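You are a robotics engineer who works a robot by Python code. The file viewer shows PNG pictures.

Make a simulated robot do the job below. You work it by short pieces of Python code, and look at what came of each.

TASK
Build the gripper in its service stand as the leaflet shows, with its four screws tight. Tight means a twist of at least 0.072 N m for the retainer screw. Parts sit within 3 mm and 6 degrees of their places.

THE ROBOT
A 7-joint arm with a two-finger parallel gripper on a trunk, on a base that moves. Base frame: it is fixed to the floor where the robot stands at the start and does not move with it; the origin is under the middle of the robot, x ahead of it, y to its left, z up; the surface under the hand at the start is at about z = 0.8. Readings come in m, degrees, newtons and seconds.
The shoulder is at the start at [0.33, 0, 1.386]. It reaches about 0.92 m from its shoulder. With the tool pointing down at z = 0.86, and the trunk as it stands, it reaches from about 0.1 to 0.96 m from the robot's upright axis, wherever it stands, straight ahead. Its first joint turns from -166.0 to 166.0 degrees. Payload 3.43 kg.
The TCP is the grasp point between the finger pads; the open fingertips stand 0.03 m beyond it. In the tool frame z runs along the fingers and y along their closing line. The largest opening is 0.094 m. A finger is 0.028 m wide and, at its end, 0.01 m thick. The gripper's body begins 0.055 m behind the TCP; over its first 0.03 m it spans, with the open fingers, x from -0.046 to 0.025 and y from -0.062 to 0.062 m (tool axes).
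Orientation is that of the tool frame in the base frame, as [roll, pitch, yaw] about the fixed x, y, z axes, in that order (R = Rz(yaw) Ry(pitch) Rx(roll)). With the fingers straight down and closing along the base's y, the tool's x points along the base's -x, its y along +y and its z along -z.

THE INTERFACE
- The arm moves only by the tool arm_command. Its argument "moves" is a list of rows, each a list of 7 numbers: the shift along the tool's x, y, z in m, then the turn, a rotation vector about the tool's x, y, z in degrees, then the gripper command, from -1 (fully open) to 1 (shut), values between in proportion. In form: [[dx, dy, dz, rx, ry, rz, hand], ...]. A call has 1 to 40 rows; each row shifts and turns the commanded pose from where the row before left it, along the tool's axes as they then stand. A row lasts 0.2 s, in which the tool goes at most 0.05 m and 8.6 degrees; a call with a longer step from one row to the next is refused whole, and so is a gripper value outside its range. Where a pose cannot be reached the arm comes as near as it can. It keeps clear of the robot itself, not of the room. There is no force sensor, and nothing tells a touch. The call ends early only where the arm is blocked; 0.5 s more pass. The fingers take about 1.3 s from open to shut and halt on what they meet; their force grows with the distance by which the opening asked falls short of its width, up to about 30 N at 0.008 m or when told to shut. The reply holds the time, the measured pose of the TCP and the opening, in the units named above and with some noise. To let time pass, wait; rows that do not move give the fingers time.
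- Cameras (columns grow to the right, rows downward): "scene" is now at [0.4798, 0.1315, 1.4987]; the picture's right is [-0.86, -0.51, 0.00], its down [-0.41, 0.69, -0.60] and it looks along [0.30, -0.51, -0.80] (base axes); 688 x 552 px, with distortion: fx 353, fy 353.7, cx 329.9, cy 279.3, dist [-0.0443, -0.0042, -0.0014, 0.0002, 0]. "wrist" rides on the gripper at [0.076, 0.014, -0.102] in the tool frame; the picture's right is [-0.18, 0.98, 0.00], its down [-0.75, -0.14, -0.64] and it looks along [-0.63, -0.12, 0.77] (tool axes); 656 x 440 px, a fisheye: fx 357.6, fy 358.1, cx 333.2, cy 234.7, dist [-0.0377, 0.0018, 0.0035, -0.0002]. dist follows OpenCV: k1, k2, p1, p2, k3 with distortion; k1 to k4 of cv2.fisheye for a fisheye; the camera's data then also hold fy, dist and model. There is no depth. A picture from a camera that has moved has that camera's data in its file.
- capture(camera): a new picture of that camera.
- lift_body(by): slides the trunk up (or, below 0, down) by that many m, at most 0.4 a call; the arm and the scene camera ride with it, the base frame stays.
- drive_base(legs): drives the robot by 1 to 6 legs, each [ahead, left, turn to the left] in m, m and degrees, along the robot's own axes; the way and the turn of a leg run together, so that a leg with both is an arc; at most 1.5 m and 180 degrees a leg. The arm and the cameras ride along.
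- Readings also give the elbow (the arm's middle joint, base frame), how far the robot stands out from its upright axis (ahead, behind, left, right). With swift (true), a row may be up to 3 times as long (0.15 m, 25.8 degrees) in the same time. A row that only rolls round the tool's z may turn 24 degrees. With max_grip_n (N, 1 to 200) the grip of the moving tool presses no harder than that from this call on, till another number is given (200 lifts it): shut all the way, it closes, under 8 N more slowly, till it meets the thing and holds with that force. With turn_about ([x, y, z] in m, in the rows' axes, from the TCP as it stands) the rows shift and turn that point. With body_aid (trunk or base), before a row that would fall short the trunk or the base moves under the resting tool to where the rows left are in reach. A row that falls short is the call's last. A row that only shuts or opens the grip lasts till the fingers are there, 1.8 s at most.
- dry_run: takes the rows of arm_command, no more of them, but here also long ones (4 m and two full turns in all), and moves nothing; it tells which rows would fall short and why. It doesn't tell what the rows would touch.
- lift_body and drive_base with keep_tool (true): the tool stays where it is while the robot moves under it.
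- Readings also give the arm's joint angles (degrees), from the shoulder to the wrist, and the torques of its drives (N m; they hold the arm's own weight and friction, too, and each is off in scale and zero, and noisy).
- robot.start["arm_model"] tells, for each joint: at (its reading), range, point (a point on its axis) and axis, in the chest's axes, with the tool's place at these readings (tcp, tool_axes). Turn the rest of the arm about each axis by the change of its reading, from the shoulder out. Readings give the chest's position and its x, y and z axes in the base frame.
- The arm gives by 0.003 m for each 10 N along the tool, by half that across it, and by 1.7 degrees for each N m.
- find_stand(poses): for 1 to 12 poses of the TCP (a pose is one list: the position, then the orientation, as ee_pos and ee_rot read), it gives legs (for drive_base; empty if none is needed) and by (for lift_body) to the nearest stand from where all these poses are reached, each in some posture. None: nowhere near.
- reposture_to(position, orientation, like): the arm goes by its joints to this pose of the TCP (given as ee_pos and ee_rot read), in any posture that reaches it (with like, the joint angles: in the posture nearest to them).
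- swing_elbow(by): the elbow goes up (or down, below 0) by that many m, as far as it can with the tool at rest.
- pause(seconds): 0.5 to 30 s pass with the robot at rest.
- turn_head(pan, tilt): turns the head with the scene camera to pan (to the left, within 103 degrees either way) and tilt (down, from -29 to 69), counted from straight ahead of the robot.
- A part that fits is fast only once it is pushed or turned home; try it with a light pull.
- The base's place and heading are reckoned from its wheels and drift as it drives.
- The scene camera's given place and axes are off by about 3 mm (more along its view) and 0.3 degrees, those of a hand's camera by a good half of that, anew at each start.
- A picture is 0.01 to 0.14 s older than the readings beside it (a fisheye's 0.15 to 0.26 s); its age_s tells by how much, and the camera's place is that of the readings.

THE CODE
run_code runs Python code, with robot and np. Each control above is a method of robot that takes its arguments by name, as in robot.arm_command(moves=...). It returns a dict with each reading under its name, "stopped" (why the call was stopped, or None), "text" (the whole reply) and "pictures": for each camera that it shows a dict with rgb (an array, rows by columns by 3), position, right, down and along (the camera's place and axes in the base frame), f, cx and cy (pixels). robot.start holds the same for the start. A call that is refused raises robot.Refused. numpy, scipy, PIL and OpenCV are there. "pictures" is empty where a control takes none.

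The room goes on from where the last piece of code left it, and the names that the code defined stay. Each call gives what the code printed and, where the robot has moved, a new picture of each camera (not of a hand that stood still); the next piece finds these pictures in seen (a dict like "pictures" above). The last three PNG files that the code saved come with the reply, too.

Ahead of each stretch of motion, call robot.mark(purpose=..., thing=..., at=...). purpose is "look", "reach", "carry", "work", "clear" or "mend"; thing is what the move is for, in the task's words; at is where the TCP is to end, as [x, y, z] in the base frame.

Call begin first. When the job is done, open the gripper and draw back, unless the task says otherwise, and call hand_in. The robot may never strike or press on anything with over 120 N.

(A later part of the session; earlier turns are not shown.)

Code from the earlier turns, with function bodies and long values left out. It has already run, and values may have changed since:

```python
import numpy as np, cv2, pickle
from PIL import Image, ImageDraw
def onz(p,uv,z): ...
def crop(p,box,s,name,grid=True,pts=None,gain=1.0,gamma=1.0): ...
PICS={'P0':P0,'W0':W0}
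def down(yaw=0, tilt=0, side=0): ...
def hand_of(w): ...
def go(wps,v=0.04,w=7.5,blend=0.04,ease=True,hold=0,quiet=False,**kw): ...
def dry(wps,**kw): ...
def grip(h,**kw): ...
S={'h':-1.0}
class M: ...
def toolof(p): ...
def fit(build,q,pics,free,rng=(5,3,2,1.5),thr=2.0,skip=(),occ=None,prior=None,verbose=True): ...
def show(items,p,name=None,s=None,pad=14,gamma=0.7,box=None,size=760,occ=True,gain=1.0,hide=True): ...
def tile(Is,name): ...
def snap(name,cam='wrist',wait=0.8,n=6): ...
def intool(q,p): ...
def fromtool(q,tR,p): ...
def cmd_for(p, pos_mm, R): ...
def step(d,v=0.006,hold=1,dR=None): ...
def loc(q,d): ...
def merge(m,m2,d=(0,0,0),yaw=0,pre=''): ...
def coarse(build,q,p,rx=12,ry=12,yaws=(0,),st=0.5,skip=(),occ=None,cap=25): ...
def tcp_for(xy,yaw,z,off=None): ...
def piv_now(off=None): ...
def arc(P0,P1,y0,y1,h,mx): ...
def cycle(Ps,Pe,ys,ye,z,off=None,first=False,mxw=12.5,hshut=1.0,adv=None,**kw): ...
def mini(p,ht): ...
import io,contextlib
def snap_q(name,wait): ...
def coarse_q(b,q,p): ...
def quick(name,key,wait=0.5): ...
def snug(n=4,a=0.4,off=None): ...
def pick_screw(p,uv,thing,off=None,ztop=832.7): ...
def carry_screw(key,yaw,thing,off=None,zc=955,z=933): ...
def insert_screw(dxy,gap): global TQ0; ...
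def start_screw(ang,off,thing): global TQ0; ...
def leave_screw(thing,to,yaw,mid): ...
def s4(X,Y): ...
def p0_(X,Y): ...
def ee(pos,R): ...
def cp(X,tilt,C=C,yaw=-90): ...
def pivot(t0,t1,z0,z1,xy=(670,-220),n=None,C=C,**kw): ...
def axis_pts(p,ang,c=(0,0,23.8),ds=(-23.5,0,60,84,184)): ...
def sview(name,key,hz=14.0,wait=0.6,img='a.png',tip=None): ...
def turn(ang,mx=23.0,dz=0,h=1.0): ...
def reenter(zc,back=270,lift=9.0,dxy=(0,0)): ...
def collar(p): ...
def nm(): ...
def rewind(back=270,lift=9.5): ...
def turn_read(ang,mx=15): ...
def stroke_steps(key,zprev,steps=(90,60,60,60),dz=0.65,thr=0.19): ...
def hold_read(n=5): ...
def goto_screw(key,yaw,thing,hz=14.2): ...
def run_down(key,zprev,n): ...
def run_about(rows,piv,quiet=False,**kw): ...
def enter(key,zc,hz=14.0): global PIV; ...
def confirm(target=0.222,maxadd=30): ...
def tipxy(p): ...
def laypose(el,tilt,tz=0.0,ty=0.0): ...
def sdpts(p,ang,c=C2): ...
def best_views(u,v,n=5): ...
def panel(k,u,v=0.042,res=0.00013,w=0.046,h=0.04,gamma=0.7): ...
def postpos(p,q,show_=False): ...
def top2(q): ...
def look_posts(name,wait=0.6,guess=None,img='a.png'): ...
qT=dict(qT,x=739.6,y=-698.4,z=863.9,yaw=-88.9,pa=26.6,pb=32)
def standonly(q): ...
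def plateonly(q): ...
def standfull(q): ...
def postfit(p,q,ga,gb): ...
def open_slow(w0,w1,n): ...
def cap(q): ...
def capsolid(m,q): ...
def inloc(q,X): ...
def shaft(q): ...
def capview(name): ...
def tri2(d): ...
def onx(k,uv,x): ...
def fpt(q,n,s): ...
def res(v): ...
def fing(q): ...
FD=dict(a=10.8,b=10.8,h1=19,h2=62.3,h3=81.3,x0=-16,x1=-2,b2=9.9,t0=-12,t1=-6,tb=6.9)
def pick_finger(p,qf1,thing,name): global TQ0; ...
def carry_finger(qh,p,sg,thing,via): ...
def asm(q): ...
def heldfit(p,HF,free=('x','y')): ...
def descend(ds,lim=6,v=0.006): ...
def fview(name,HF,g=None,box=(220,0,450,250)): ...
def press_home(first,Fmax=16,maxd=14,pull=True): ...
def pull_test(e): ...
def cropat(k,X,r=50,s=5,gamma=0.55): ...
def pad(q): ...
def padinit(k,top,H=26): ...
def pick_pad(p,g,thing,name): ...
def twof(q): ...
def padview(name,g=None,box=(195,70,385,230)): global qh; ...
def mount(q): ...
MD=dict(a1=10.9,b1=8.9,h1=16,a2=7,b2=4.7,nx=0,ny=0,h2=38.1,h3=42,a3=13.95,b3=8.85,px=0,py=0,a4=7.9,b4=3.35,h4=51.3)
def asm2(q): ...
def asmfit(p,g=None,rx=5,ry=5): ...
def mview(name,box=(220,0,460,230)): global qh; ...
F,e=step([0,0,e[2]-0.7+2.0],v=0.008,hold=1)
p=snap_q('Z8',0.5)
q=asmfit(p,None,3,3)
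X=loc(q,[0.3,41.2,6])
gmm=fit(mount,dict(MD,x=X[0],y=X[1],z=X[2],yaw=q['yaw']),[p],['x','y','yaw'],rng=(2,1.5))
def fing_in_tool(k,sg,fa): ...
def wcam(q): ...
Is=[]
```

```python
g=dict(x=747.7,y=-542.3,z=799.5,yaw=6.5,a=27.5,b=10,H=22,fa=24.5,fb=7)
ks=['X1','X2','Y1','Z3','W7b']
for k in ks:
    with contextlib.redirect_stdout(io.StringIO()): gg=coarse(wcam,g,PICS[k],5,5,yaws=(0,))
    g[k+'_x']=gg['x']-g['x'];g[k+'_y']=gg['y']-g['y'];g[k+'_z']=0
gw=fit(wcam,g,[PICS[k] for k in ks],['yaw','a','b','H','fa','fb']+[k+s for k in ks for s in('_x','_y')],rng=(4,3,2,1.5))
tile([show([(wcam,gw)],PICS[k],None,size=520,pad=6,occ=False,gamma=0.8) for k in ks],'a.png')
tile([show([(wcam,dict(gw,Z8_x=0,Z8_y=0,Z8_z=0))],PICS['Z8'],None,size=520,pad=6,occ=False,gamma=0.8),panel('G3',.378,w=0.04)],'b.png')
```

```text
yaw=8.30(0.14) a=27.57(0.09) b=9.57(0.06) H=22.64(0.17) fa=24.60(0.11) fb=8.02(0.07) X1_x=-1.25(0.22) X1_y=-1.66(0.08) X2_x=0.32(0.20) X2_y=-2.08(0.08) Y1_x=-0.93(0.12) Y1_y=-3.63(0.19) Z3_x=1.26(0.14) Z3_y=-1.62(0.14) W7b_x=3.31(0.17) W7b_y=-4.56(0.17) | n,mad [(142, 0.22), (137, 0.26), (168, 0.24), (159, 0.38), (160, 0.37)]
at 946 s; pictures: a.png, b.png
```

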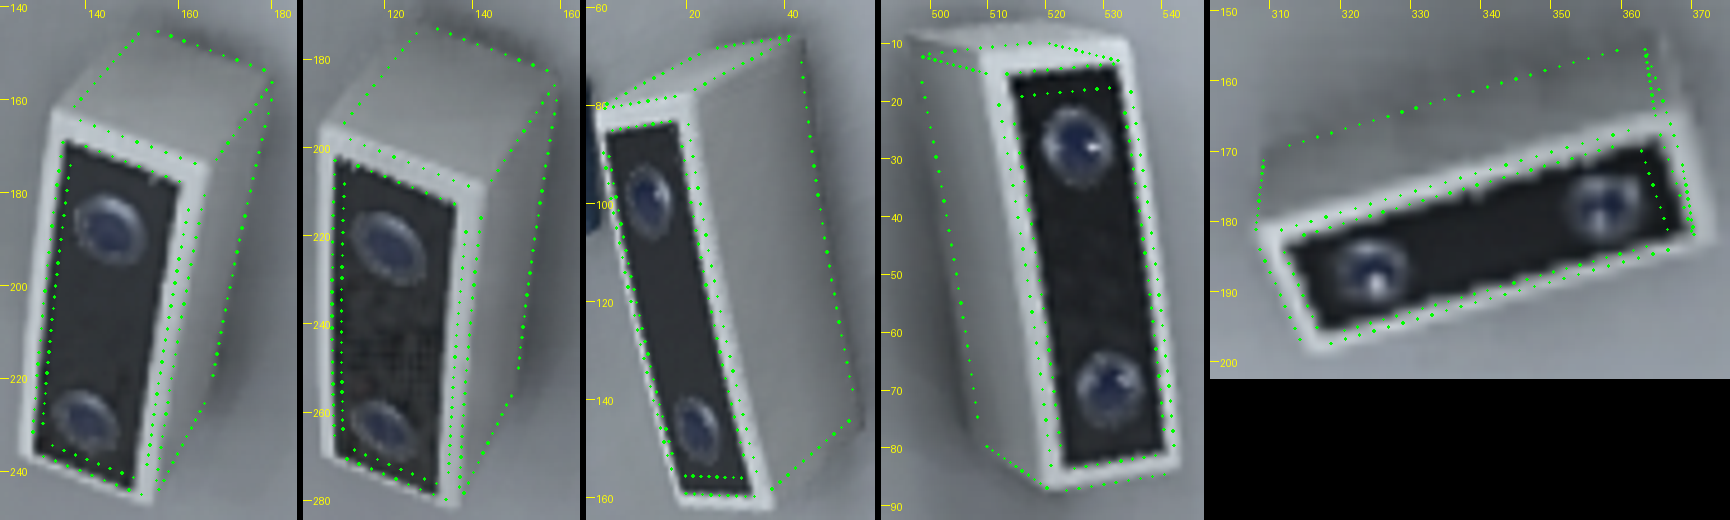

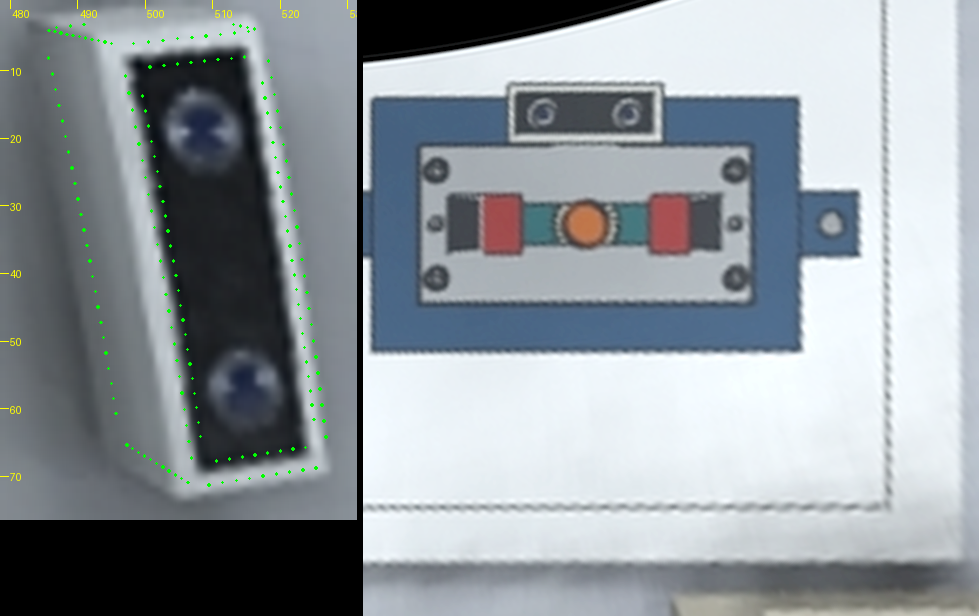

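```python
XC=np.array([0.7475,-0.543])
robot.mark(purpose='reach',thing='white camera',at=[XC[0],XC[1],0.837])
p0=S['p'].copy()
wp=[(p0+[0.002,0.02,0.028],down(-5),hand_of(0.05)),((0.765,-0.575,1.005),down(-50),hand_of(0.07)),((XC[0],XC[1]+0.003,0.96),down(-82),hand_of(0.078)),((*XC,0.878),down(-82),None)]
dry(wp,v=0.035,w=8.4,blend=0.025)
go(wp,v=0.035,w=8.4,blend=0.025)
p=snap('Z9',wait=0.6)
g=dict(x=747.5,y=-543,z=799.5,yaw=8,a=29,b=11,H=23,fa=26,fb=8)
show([(wcam,g)],p,'a.png',size=1300,pad=15,occ=False,gamma=0.8)
```

```text
14 every row is in reach
t 948.8 pos [0.749, -0.5401, 0.8803] rot [-180.0, -0.1, 98.0] w 0.0778 err mm [1.5 2.9 2.3] deg [ 0.1   0.01 -0.  ] stop None
   q [-61.7, 76.1, 133.2, 113.5, -55.6, -59.2, 15.7] tq [-0.54, 14.92, -7.25, 4.85, -0.77, -0.12, 0.01]
Z9 tool [ 748.  -539.4  880.3] [ 1.7996e+02 -1.5000e-01  9.8040e+01] w 0.0778 | -cmd [0.5 3.6 2.3] [ 0.15 -0.02  0.04] cam-ee [-2.3  1.4 -1.1] fk-tool [ 0.4 -2.3 -0.6]
at 949 s; pictures: scene, wrist, a.png
```

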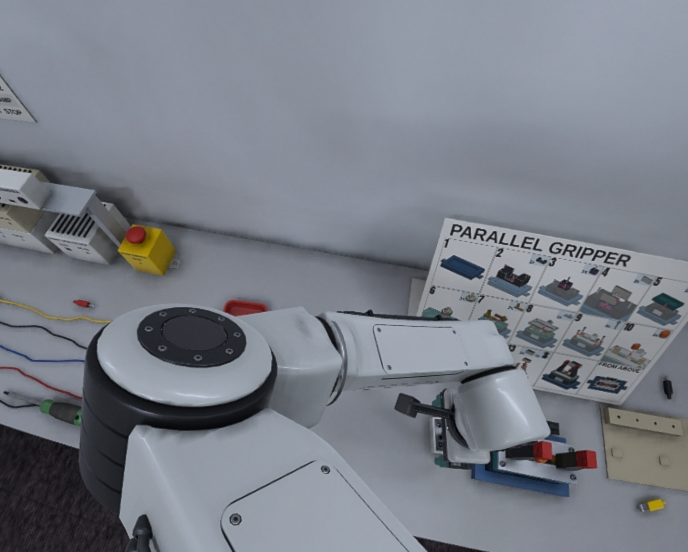

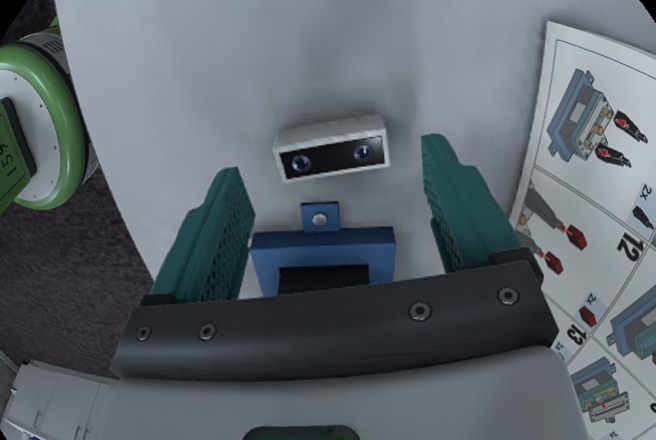

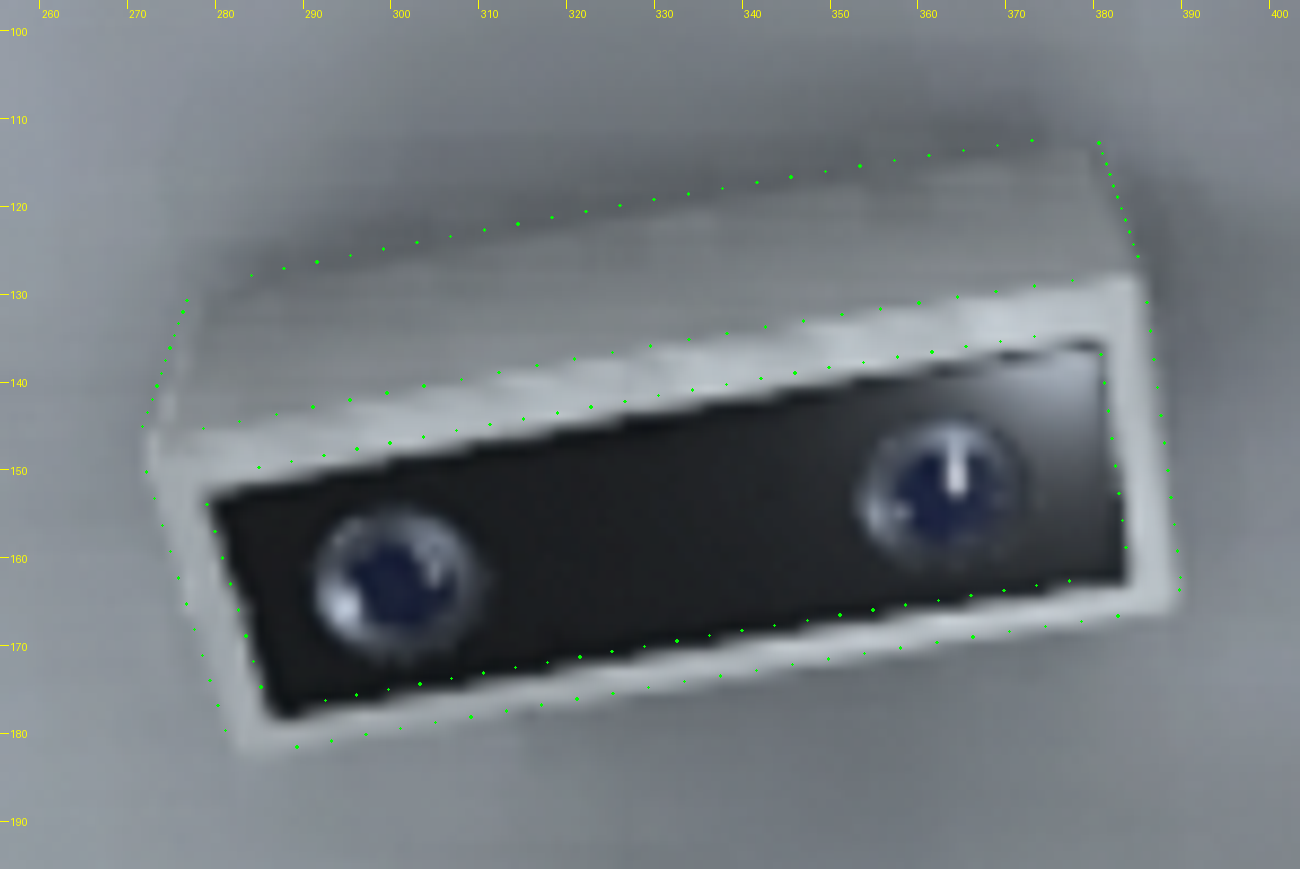

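```python
def wcam(q):
    m=M();m.box(-q['a'],q['a'],-q['b'],q['b'],0,q['H'])
    m.rect(-q['fa'],q['fa'],-q['fb'],q['fb'],q['H']+q['fh'],tag='face');return m
g.update(fh=0.8,H=22.3)
gw=fit(wcam,g,[p],['x','y','yaw','a','b','H','fa','fb','fh'],rng=(2,1.5,1.2))
WD={k:gw[k] for k in('a','b','H','fa','fb','fh')}
I1=show([(wcam,gw)],p,None,size=800,pad=10,occ=False,gamma=0.8)
pg,Rc=cmd_for(p,loc(gw,[0,0,36.3]),down(gw['yaw']-90))
robot.mark(purpose='reach',thing='white camera',at=pg.tolist())
go([(pg+[0,0,0.02],Rc,hand_of(0.071)),(pg,Rc,hand_of(0.068))],v=0.02,blend=0.01,quiet=True)
r=grip(1.0);p=snap('Z10',wait=0.5)
qh=fit(wcam,gw,[p],['x','y','yaw'],rng=(3,2,1.5));HW=intool(qh,p);print('in tool',HW[0].round(2))
qh2=fit(wcam,dict(qh),[p],['x','y','z','yaw'],rng=(2,1.5))
tile([I1,show([(wcam,qh)],p,None,size=800,pad=10,occ=False,gamma=0.8)],'a.png')
```

```text
x=747.54(0.08) y=-544.13(0.17) yaw=8.15(0.19) a=29.03(0.11) b=10.99(0.10) H=21.32(0.40) fa=26.22(0.16) fb=8.05(0.07) fh=1.43(0.21) | n,mad [(174, 0.18)]
t 952.3 pos [0.7464, -0.5466, 0.8352] rot [180.0, 0.2, 98.0] w 0.0575 err mm [-0.7  1.1  1.7] deg [-0.05 -0.05 -0.12] stop None
   q [-60.6, 71.0, 135.6, 107.3, -52.5, -56.7, 16.5] tq [-0.19, 14.5, -6.51, 4.39, -0.71, -0.07, 0.07]
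Z10 tool [ 745.6 -545.4  834.8] [-1.7999e+02  1.4000e-01  9.8020e+01] w 0.0575 | -cmd [-1.5  2.3  1.2] [ 0.01 -0.03 -0.1 ] cam-ee [-1.7  2.3 -0.9] fk-tool [ 0.1 -2.2 -0. ]
x=747.74(0.11) y=-543.68(0.04) yaw=7.89(0.16) | n,mad [(132, 0.19)]
in tool [ 1.46  2.39 35.26]
x=747.90(0.16) y=-543.24(0.29) z=800.16(0.43) yaw=7.90(0.16) | n,mad [(130, 0.18)]
at 953 s; pictures: scene, wrist, a.png
```

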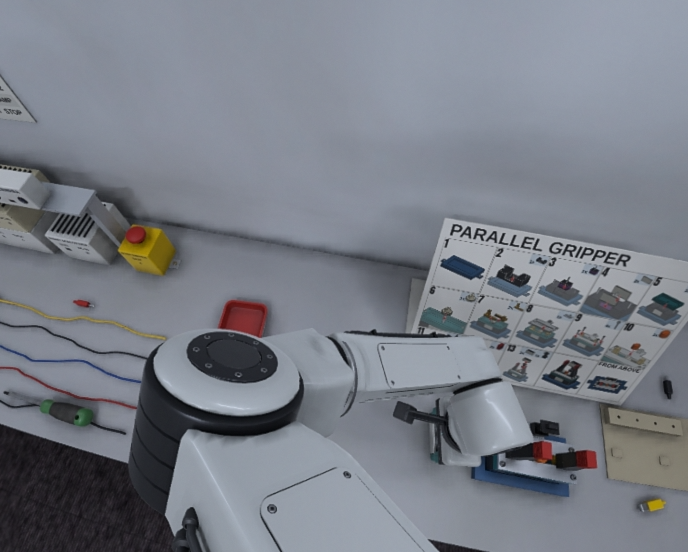

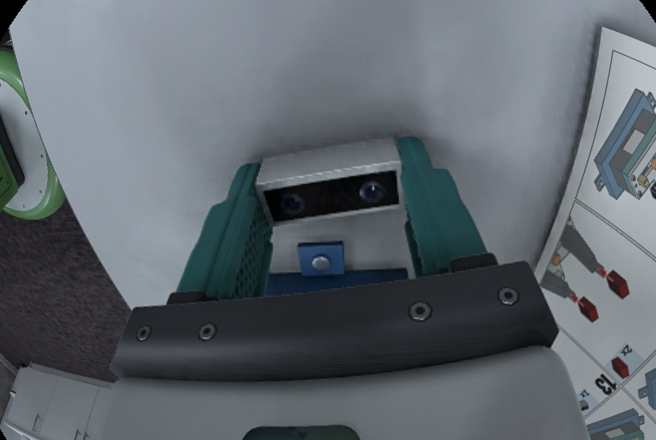

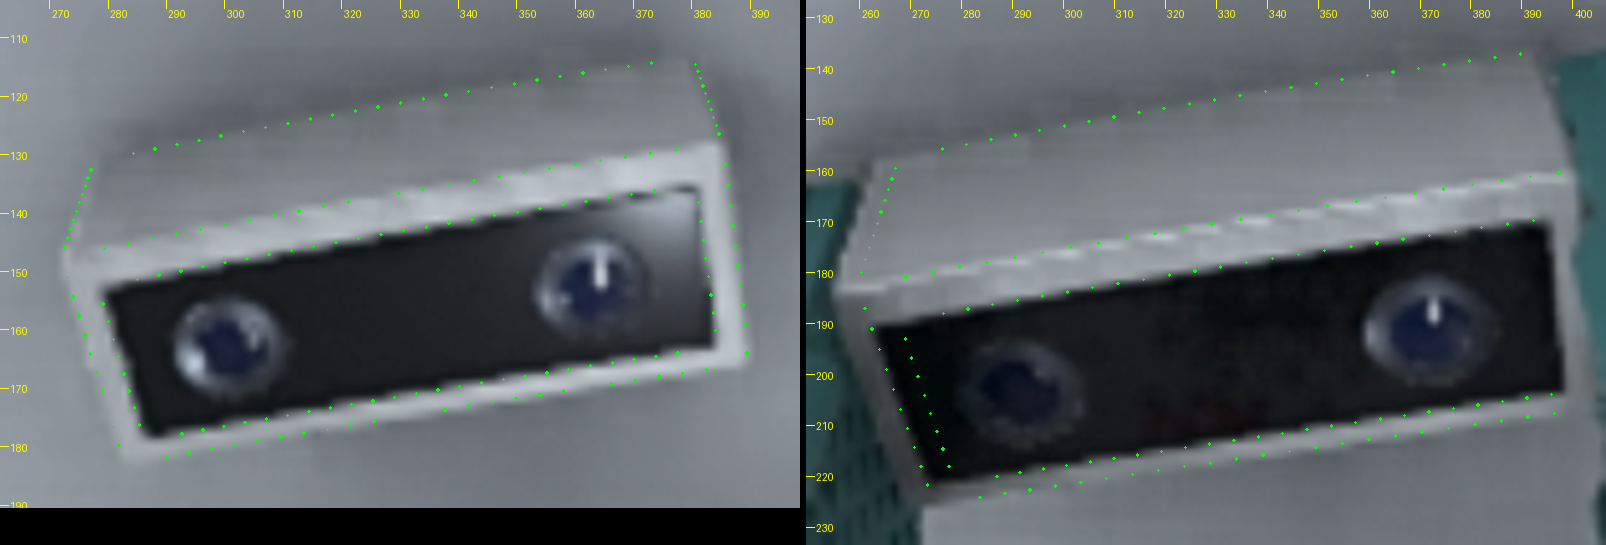

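```python
qh=fromtool(dict(qh),(np.array([1.46,-0.1,35.26]),HW[1]),p)
qh=fit(wcam,qh,[p],['x','y','yaw'],rng=(2,1.5));qh2=fit(wcam,dict(qh),[p],['x','y','z','yaw'],rng=(2,1.5));HW=intool(qh,p);print('in tool',HW[0].round(2),intool(qh2,p)[0].round(2))
qT.update(x=738.8,y=-689.3,z=863.3,yaw=-89.5)
X=loc(qT,[0.3,41.2,65.5]);Rt=down(0.5);pt=(X-Rt@HW[0])/1000+np.array([0.0003,-0.0015,-0.001])
p0=S['p'].copy()
wp=[(p0+[0,0.003,0.11],None),((0.765,-0.56,1.02),down(-55)),((0.784,-0.65,1.025),down(-8)),(pt+[0.002,0.001,0.045],Rt),(pt,Rt)]
robot.mark(purpose='carry',thing='white camera',at=(pt-[0,0,0.017]).tolist())
go(wp,v=0.035,w=8.4,blend=0.022)
def asm3(q):
    m=asm2(q);mm=mount(MD);mm.e=[e for e in mm.e if e[4] in('base',)];merge(m,mm,(0.3,41.2,6),pre='m');return m
def cview(name,box=(220,0,460,240)):
    global qh
    p=snap_q(name,0.55);q=asmfit(p,None,4,4)
    qh=fit(wcam,fromtool(dict(qh),HW,p),[p],['x','y'],rng=(2,1.5))
    print('camera in local',inloc(q,[qh['x'],qh['y'],qh['z']]).round(2),round(qh['yaw']-q['yaw'],1),'w',p['width'],'in tool',intool(qh,p)[0].round(2))
    X=loc(q,[0.3,41.2,6]);gmm=dict(MD,x=X[0],y=X[1],z=X[2],yaw=q['yaw'])
    show([(asm2,q),(wcam,qh),(mount,gmm)],p,'a.png',size=1300,box=box,occ=False,gamma=0.5);return p,q
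p,q=cview('Z11')
```

```text
x=745.44(0.08) y=-543.99(0.04) yaw=7.81(0.17) | n,mad [(136, 0.17)]
x=745.46(0.09) y=-543.86(0.18) z=799.71(0.28) yaw=7.82(0.17) | n,mad [(135, 0.19)]
in tool [ 1.47  0.07 35.26] [ 1.6   0.11 35.05]
t 956.6 pos [0.7837, -0.69, 0.9639] rot [179.9, 0.1, -179.5] w 0.0575 err mm [1.9 0.8 0.8] deg [ 0.1 -0.1  0. ] stop None
   q [-46.0, 64.0, 109.2, 116.8, -58.3, -86.2, -76.0] tq [-0.64, 12.46, -8.83, 5.34, -0.94, -0.13, 0.1]
x=739.17(0.11) y=-690.03(0.07) z=863.45(0.31) yaw=-89.60(0.13) | n,mad [(220, 0.37)]
x=782.12(0.06) y=-690.15(0.08) | n,mad [(131, 0.32)]
camera in local [ 0.42 42.95 66.16] 180.0 w 0.0575 in tool [ 1.57  0.08 35.26]
at 957 s; pictures: scene, wrist, a.png
```

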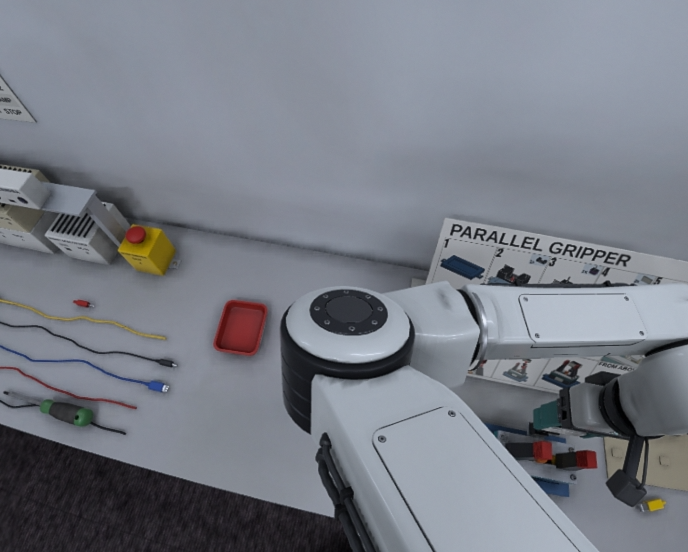

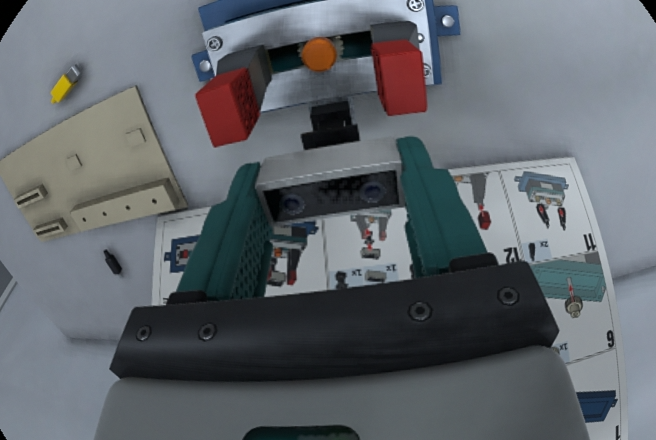

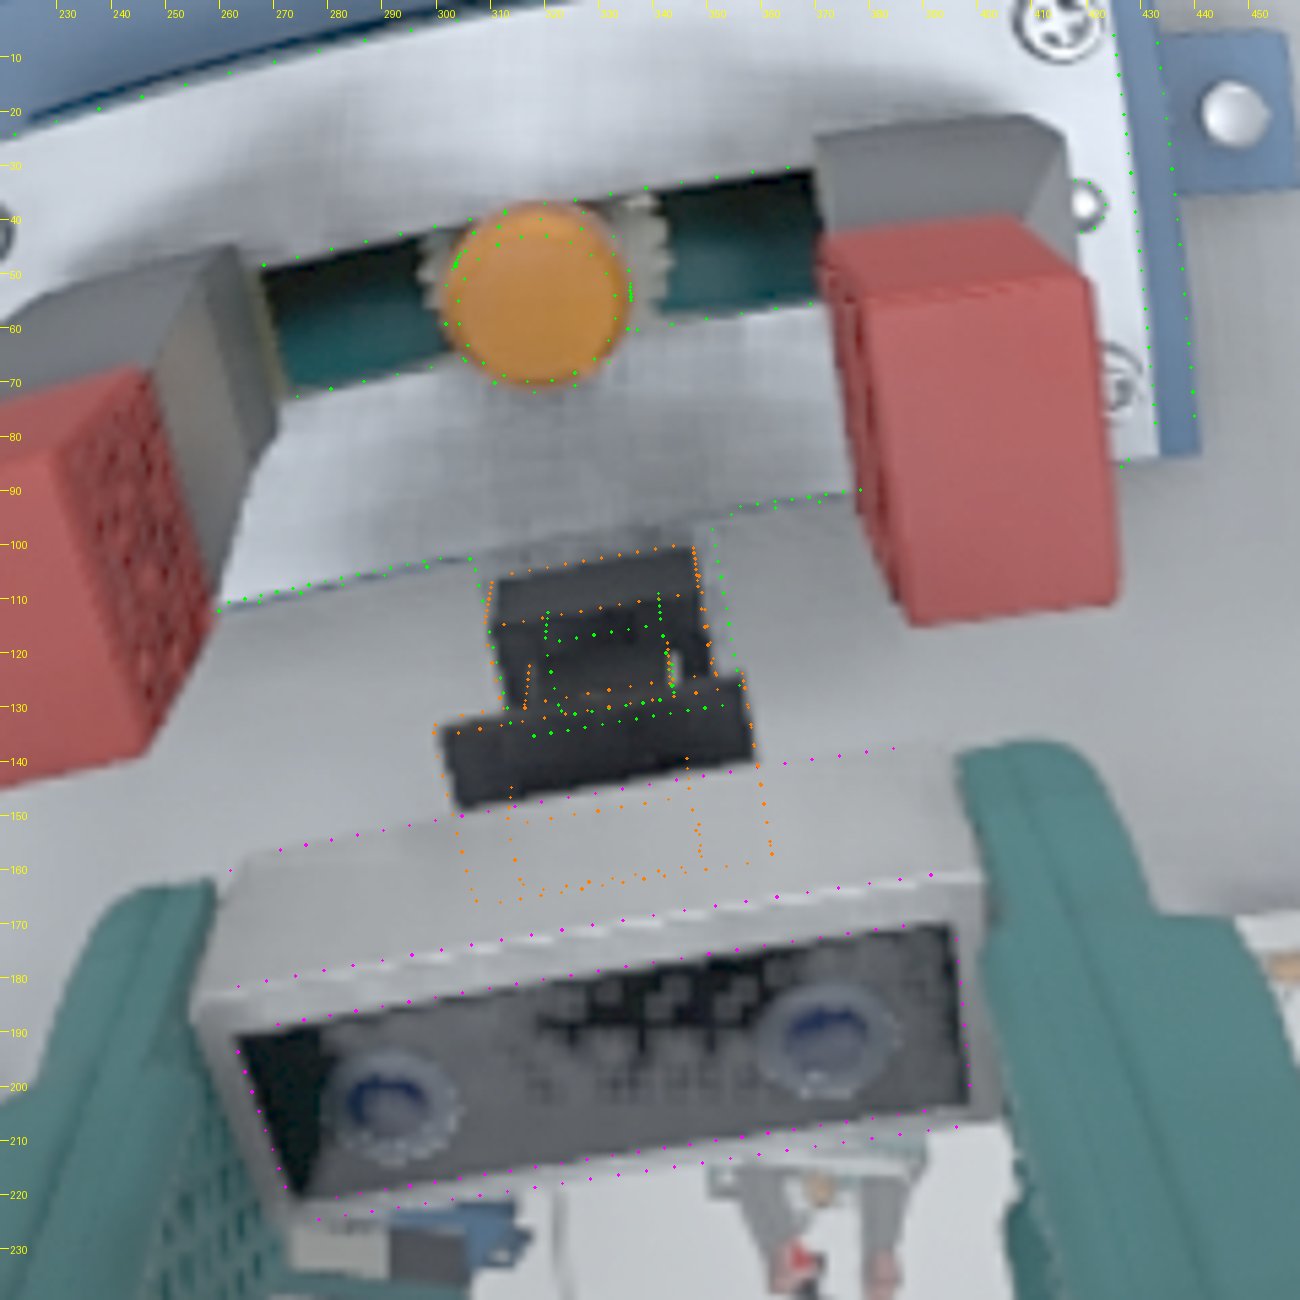

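```python
robot.mark(purpose='work',thing='white camera',at=(S['p']-[0,0,0.018]).tolist())
step([-1.6,0.3,-6.2],v=0.006,hold=0)
TQ0=np.array(S['last']['joint torques']);e0=(S['last']['ee_pos'][2]-S['p'][2])*1000
p,q=cview('Z12')
```

```text
cmd [ 780.2 -690.5  956.9] ee-cmd [0.8 1.1 1.1] w 0.0575 F [-2.1 -1.1 -0.3] M [ 0.25 -0.55  0.07]
x=738.92(0.09) y=-689.82(0.06) z=862.84(0.25) yaw=-89.20(0.14) | n,mad [(238, 0.34)]
x=780.40(0.06) y=-689.63(0.08) | n,mad [(133, 0.33)]
camera in local [ 0.39 41.47 59.56] 179.6 w 0.0575 in tool [ 1.56  0.08 35.26]
at 959 s; pictures: scene, wrist, a.png
```

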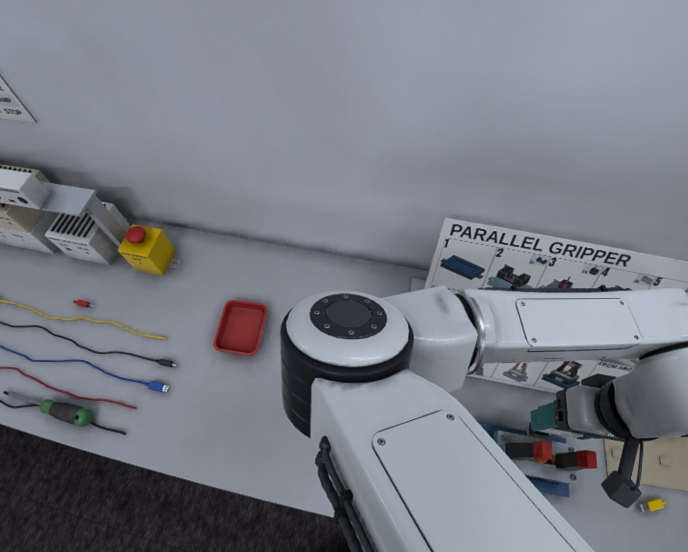

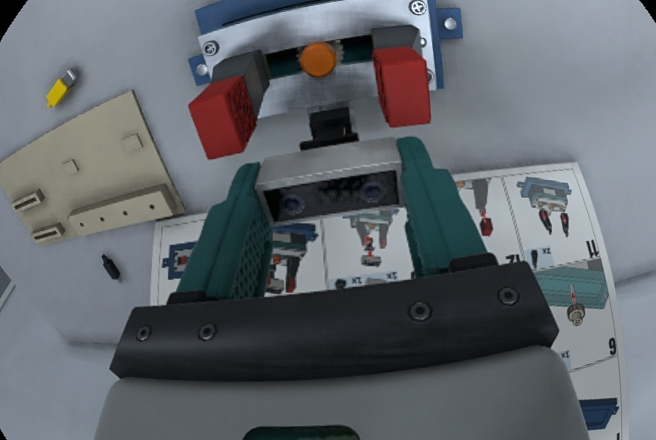

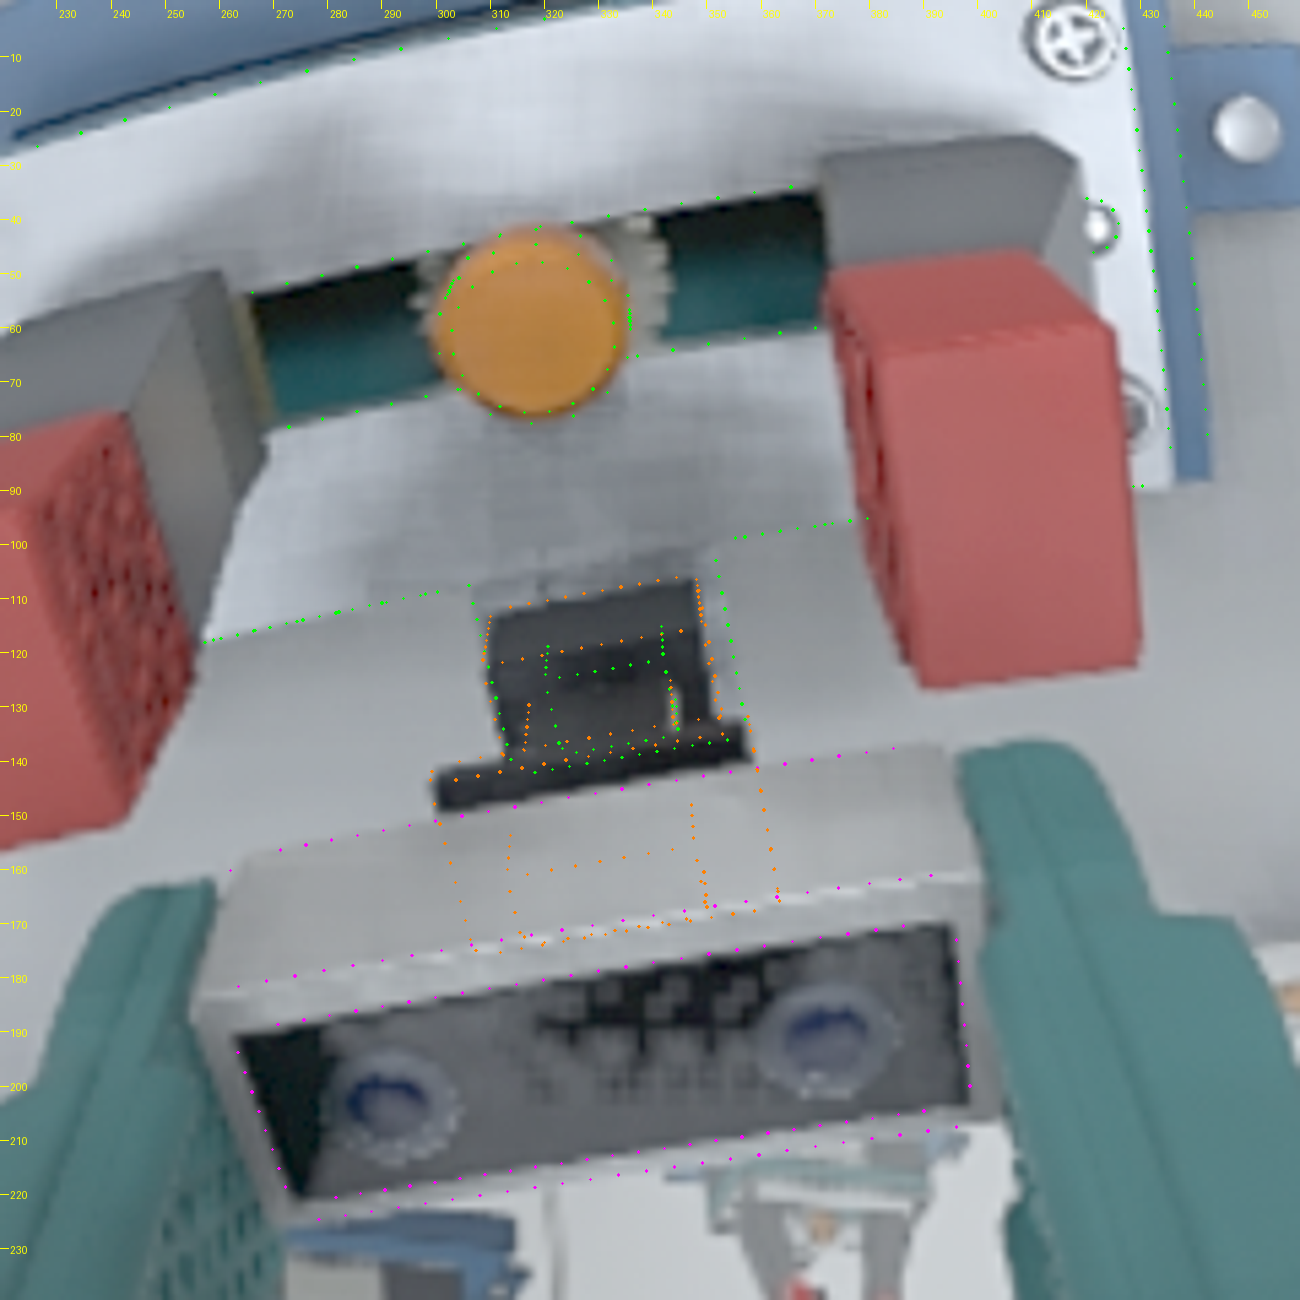

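```python
F,e=step([0,0,-3.5],v=0.004,hold=1)
if F[2]<4 and e[2]-e0<2.2:
    F,e=step([0,0,-3],v=0.005,hold=1)
p,q=cview('Z13')
```

```text
cmd [ 780.2 -690.5  953.4] ee-cmd [1.2 0.7 0.1] w 0.0575 F [ 1.2 -1.4  0. ] M [0.29 0.31 0.  ]
cmd [ 780.2 -690.5  950.4] ee-cmd [0.6 1.9 0.5] w 0.0575 F [ 1.7 -1.2  1.2] M [0.29 0.34 0.  ]
x=739.64(0.09) y=-689.37(0.06) z=863.29(0.25) yaw=-89.20(0.12) | n,mad [(223, 0.34)]
x=779.87(0.05) y=-689.21(0.08) | n,mad [(133, 0.29)]
camera in local [ 0.4  40.23 52.78] 179.6 w 0.0575 in tool [ 1.55  0.08 35.26]
at 961 s; pictures: scene, wrist, a.png
```

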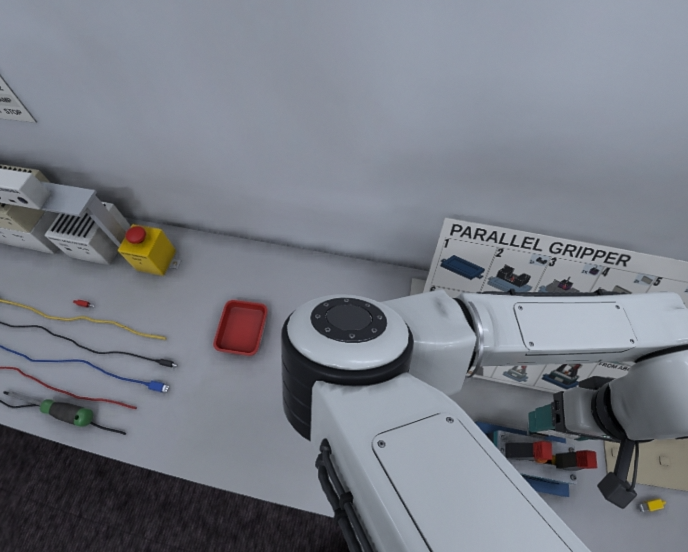

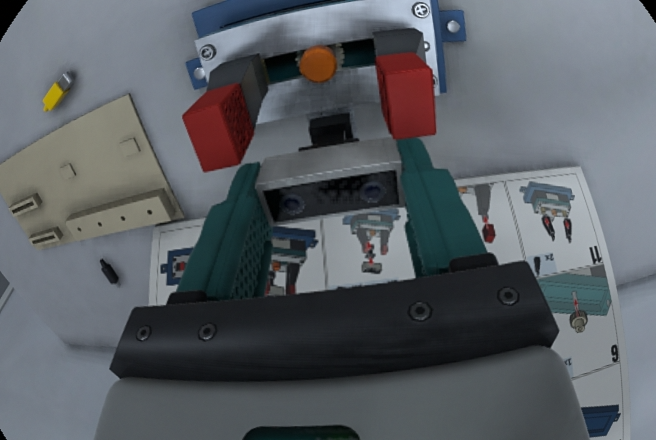

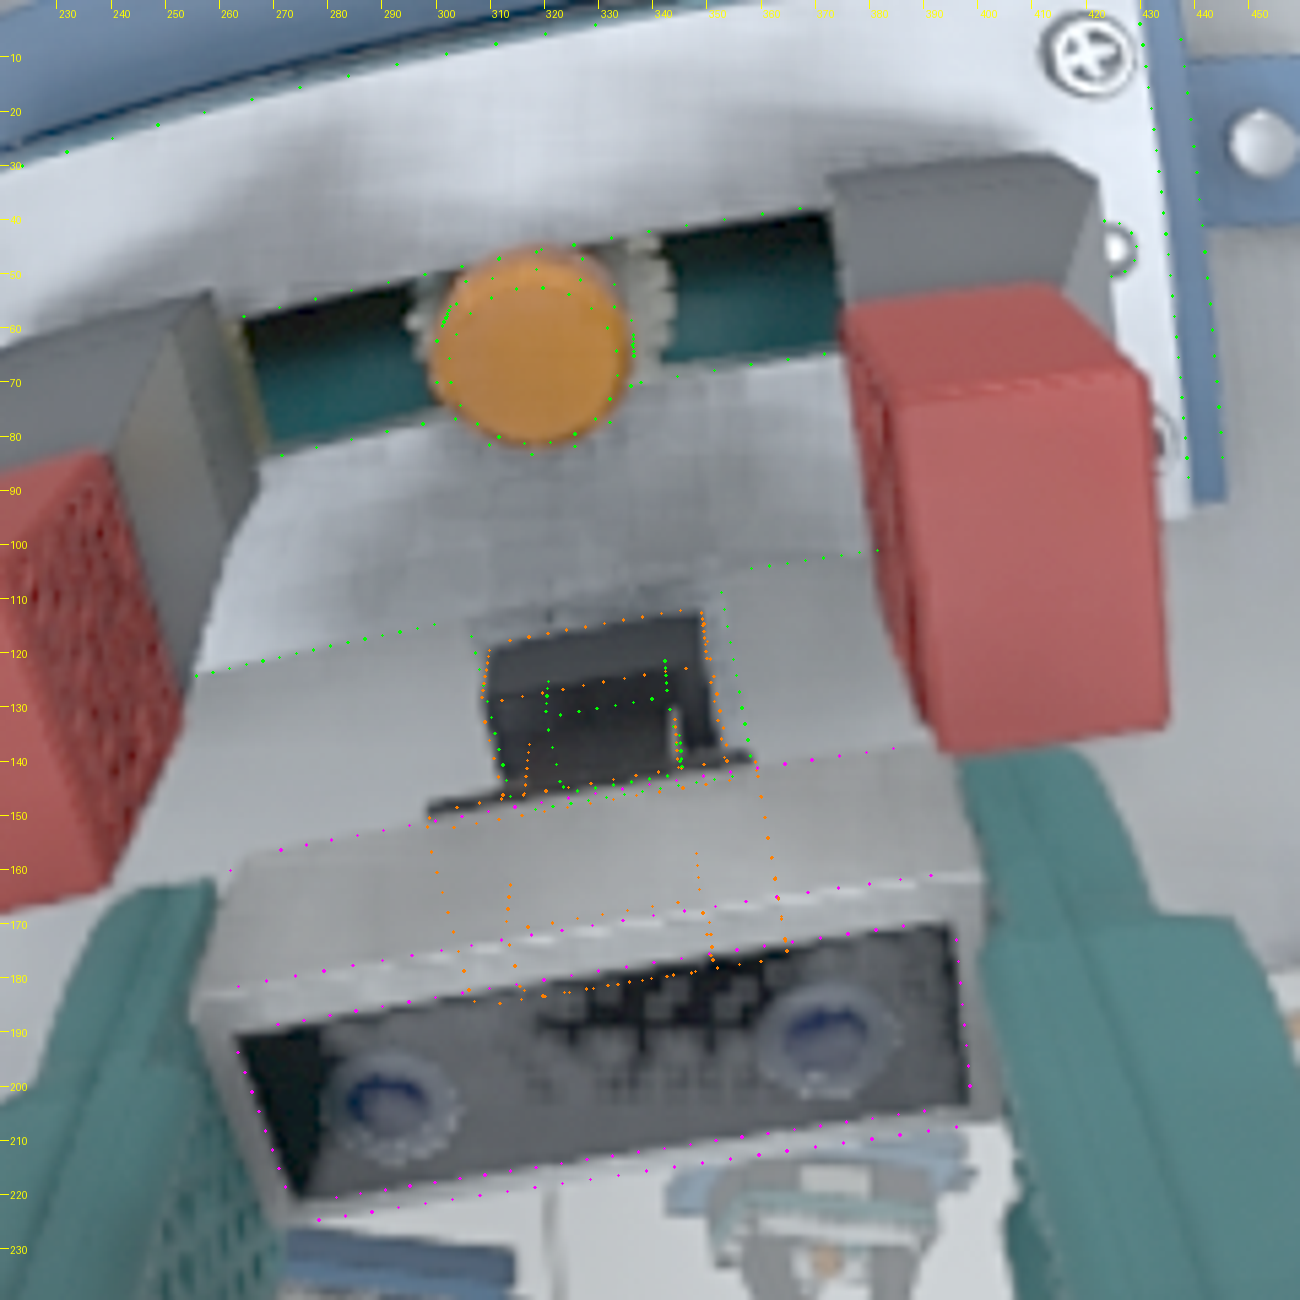

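```python
F,e=step([0.6,0,-4.6],v=0.005,hold=1);e0=0.6
for d in (2.5,2,1.5,1):
    F,e=step([0,0,-d],v=0.005,hold=1)
    if F[2]>14 or e[2]-e0>6: break
p,q=cview('Z14')
F,e=step([0,0,e[2]-e0+2.0],v=0.008,hold=1);print('   ee z',S['last']['ee_pos'][2])
p,q=cview('Z15')
Is=[]
for k in ('Z14','Z15'):
    crop(PICS[k],(290,105,370,160),9,'/tmp/t.jpg',gamma=0.5);Is.append(Image.open('/tmp/t.jpg').copy())
tile(Is,'b.png')
```

```text
cmd [ 780.8 -690.5  945.8] ee-cmd [0.  0.8 1.3] w 0.0575 F [ 2.3 -1.7 -0.3] M [ 0.3   0.59 -0.07]
cmd [ 780.8 -690.5  943.3] ee-cmd [-0.3  1.8  2.8] w 0.0575 F [ 4.2 -2.   4.1] M [ 0.33  0.49 -0.05]
cmd [ 780.8 -690.5  941.3] ee-cmd [-0.3  1.7  4.8] w 0.0575 F [2.9 0.7 9.7] M [-0.03  0.07 -0.05]
cmd [ 780.8 -690.5  939.8] ee-cmd [-0.3  1.9  6.3] w 0.0575 F [ 2.5  1.  15.8] M [-0.36 -0.14 -0.02]
x=738.07(0.09) y=-689.17(0.07) z=863.18(0.22) yaw=-89.04(0.13) | n,mad [(208, 0.37)]
x=780.16(0.05) y=-688.97(0.08) | n,mad [(134, 0.26)]
camera in local [ 0.5  42.08 48.01] 179.5 w 0.0575 in tool [ 1.44  0.08 35.26]
cmd [ 780.8 -690.5  947.5] ee-cmd [-0.2  1.2  0. ] w 0.0575 F [ 4.4 -2.4  0.3] M [ 0.47  0.53 -0.08]
   ee z 0.9475
x=738.16(0.10) y=-689.11(0.06) z=862.45(0.24) yaw=-89.21(0.13) | n,mad [(218, 0.38)]
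x=779.84(0.05) y=-688.90(0.08) | n,mad [(133, 0.25)]
camera in local [ 0.36 41.68 50.63] 179.7 w 0.0575 in tool [ 1.45  0.08 35.26]
at 965 s; pictures: scene, wrist, a.png, b.png
```

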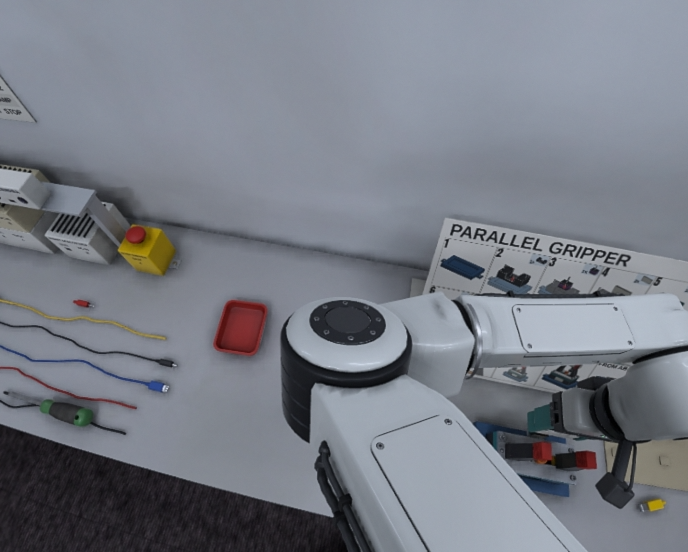

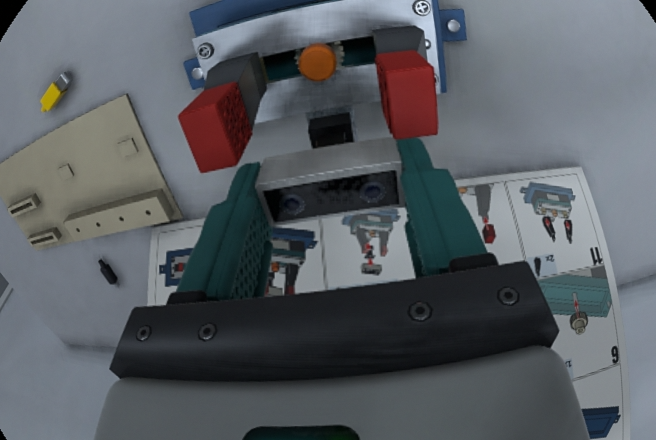

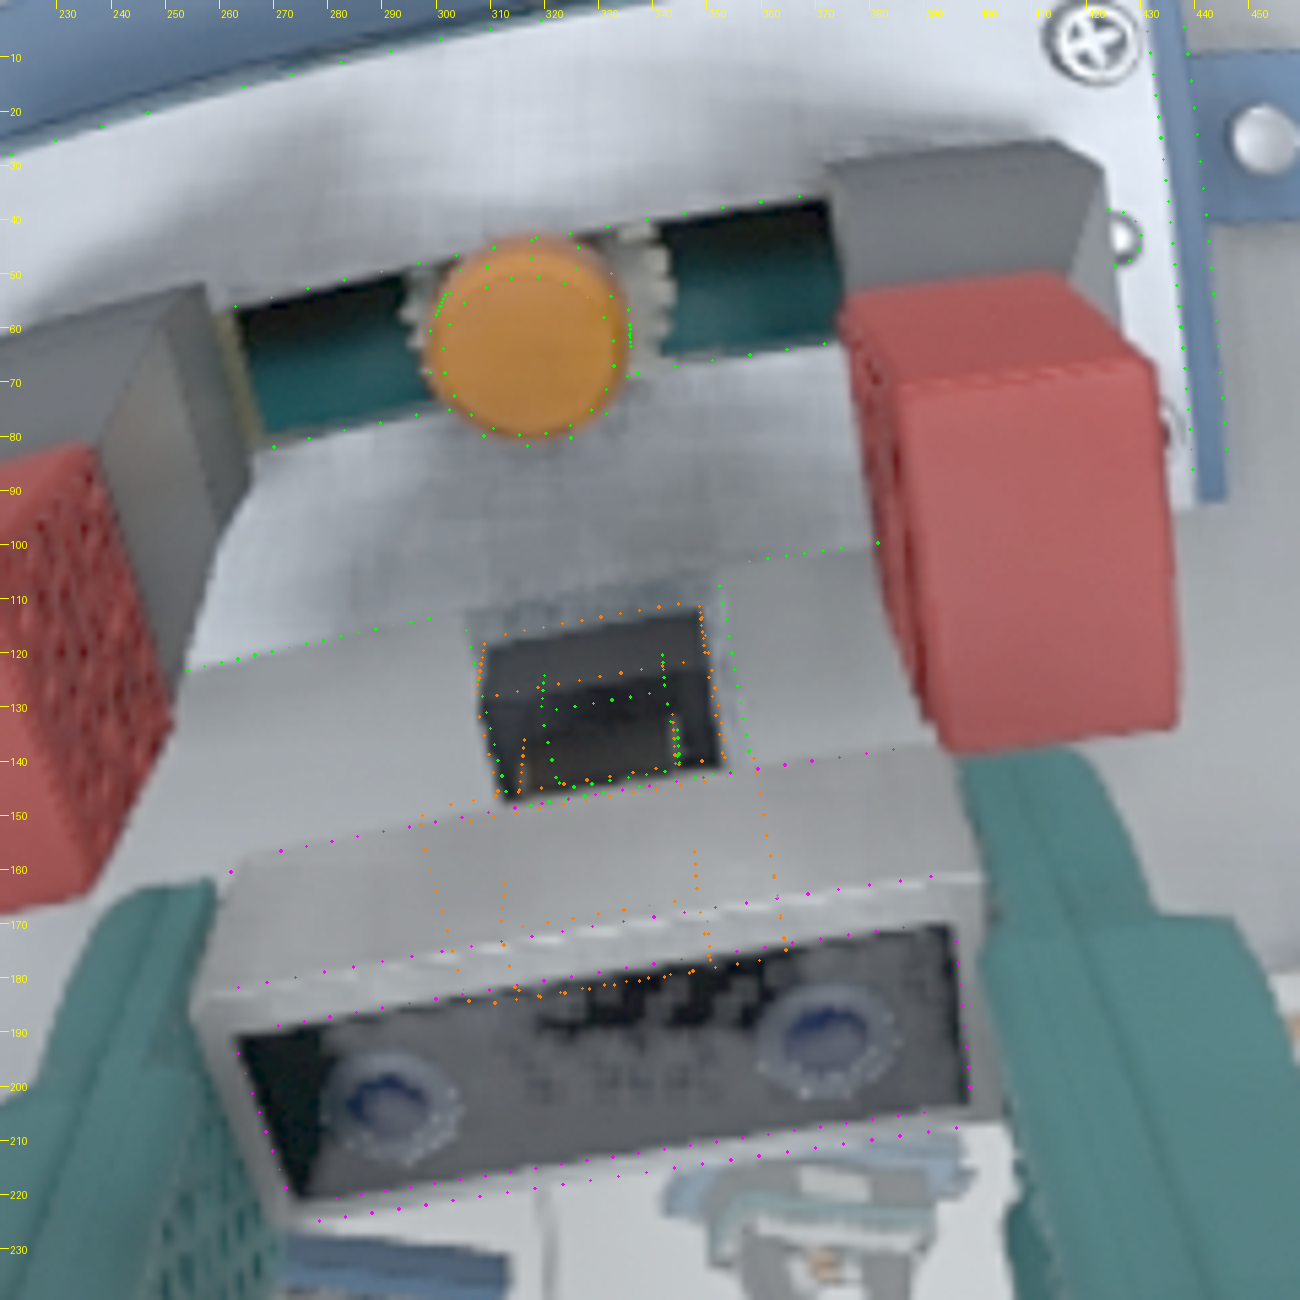

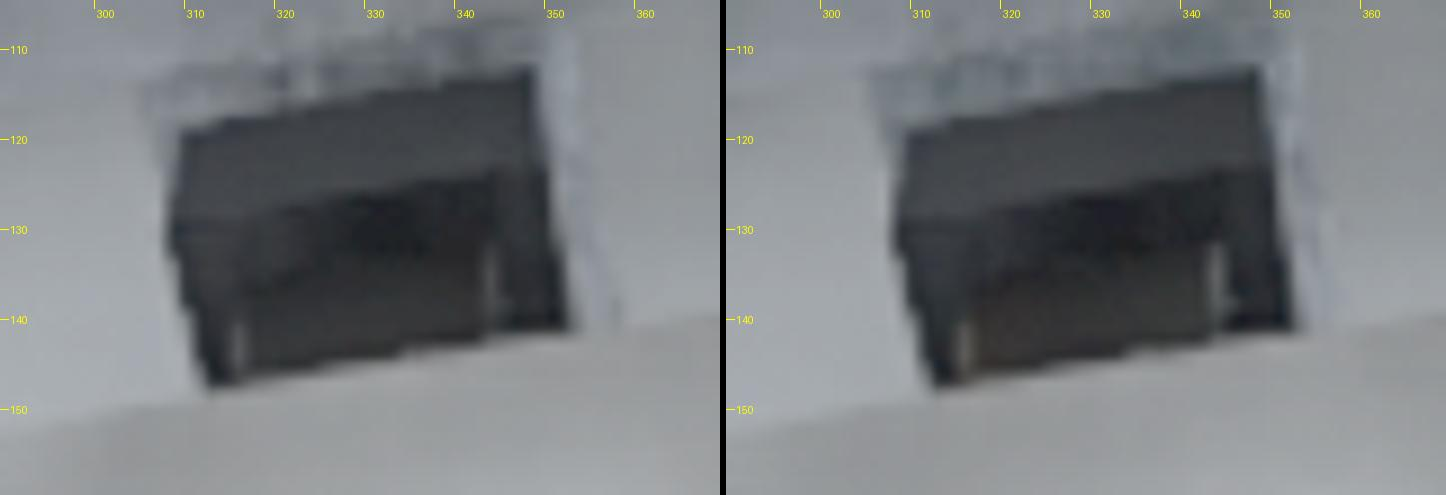

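```python
robot.mark(purpose='work',thing='white camera and mount',at=(S['p']-[0,0,0.003]).tolist())
F,e=step([-0.4,0,-5.5],v=0.006,hold=1)
for d in (2,1.5,1):
    F,e=step([0,0,-d],v=0.005,hold=1)
    if F[2]>17 or e[2]-e0>7: break
p,q=cview('Z16')
qq=fit(asm2,dict(q,rx=0,ry=0),[p],['x','y','z','yaw','rx','ry'],rng=(2,1.5),skip=('h','so'))
```

```text
cmd [ 780.4 -690.5  942. ] ee-cmd [0.7 1.8 4.7] w 0.0575 F [3.5 0.  8.2] M [ 0.14  0.11 -0.01]
cmd [ 780.4 -690.5  940. ] ee-cmd [0.7 1.8 6.6] w 0.0575 F [ 4.8 -2.5 16.9] M [0.55 0.38 0.03]
cmd [ 780.4 -690.5  938.5] ee-cmd [0.7 1.7 8.1] w 0.0575 F [ 3.6  0.5 18.8] M [ 0.14  0.09 -0.02]
x=737.65(0.09) y=-689.17(0.06) z=863.65(0.24) yaw=-89.28(0.13) | n,mad [(210, 0.32)]
x=779.24(0.05) y=-689.21(0.08) | n,mad [(135, 0.27)]
camera in local [ 0.57 41.58 47.65] 179.7 w 0.0575 in tool [ 1.45  0.08 35.26]
x=737.79(0.12) y=-689.21(0.06) z=863.79(0.26) yaw=-89.35(0.16) rx=1.63(0.49) ry=-0.05(0.24) | n,mad [(186, 0.33)]
at 967 s; pictures: scene, wrist, a.png
```

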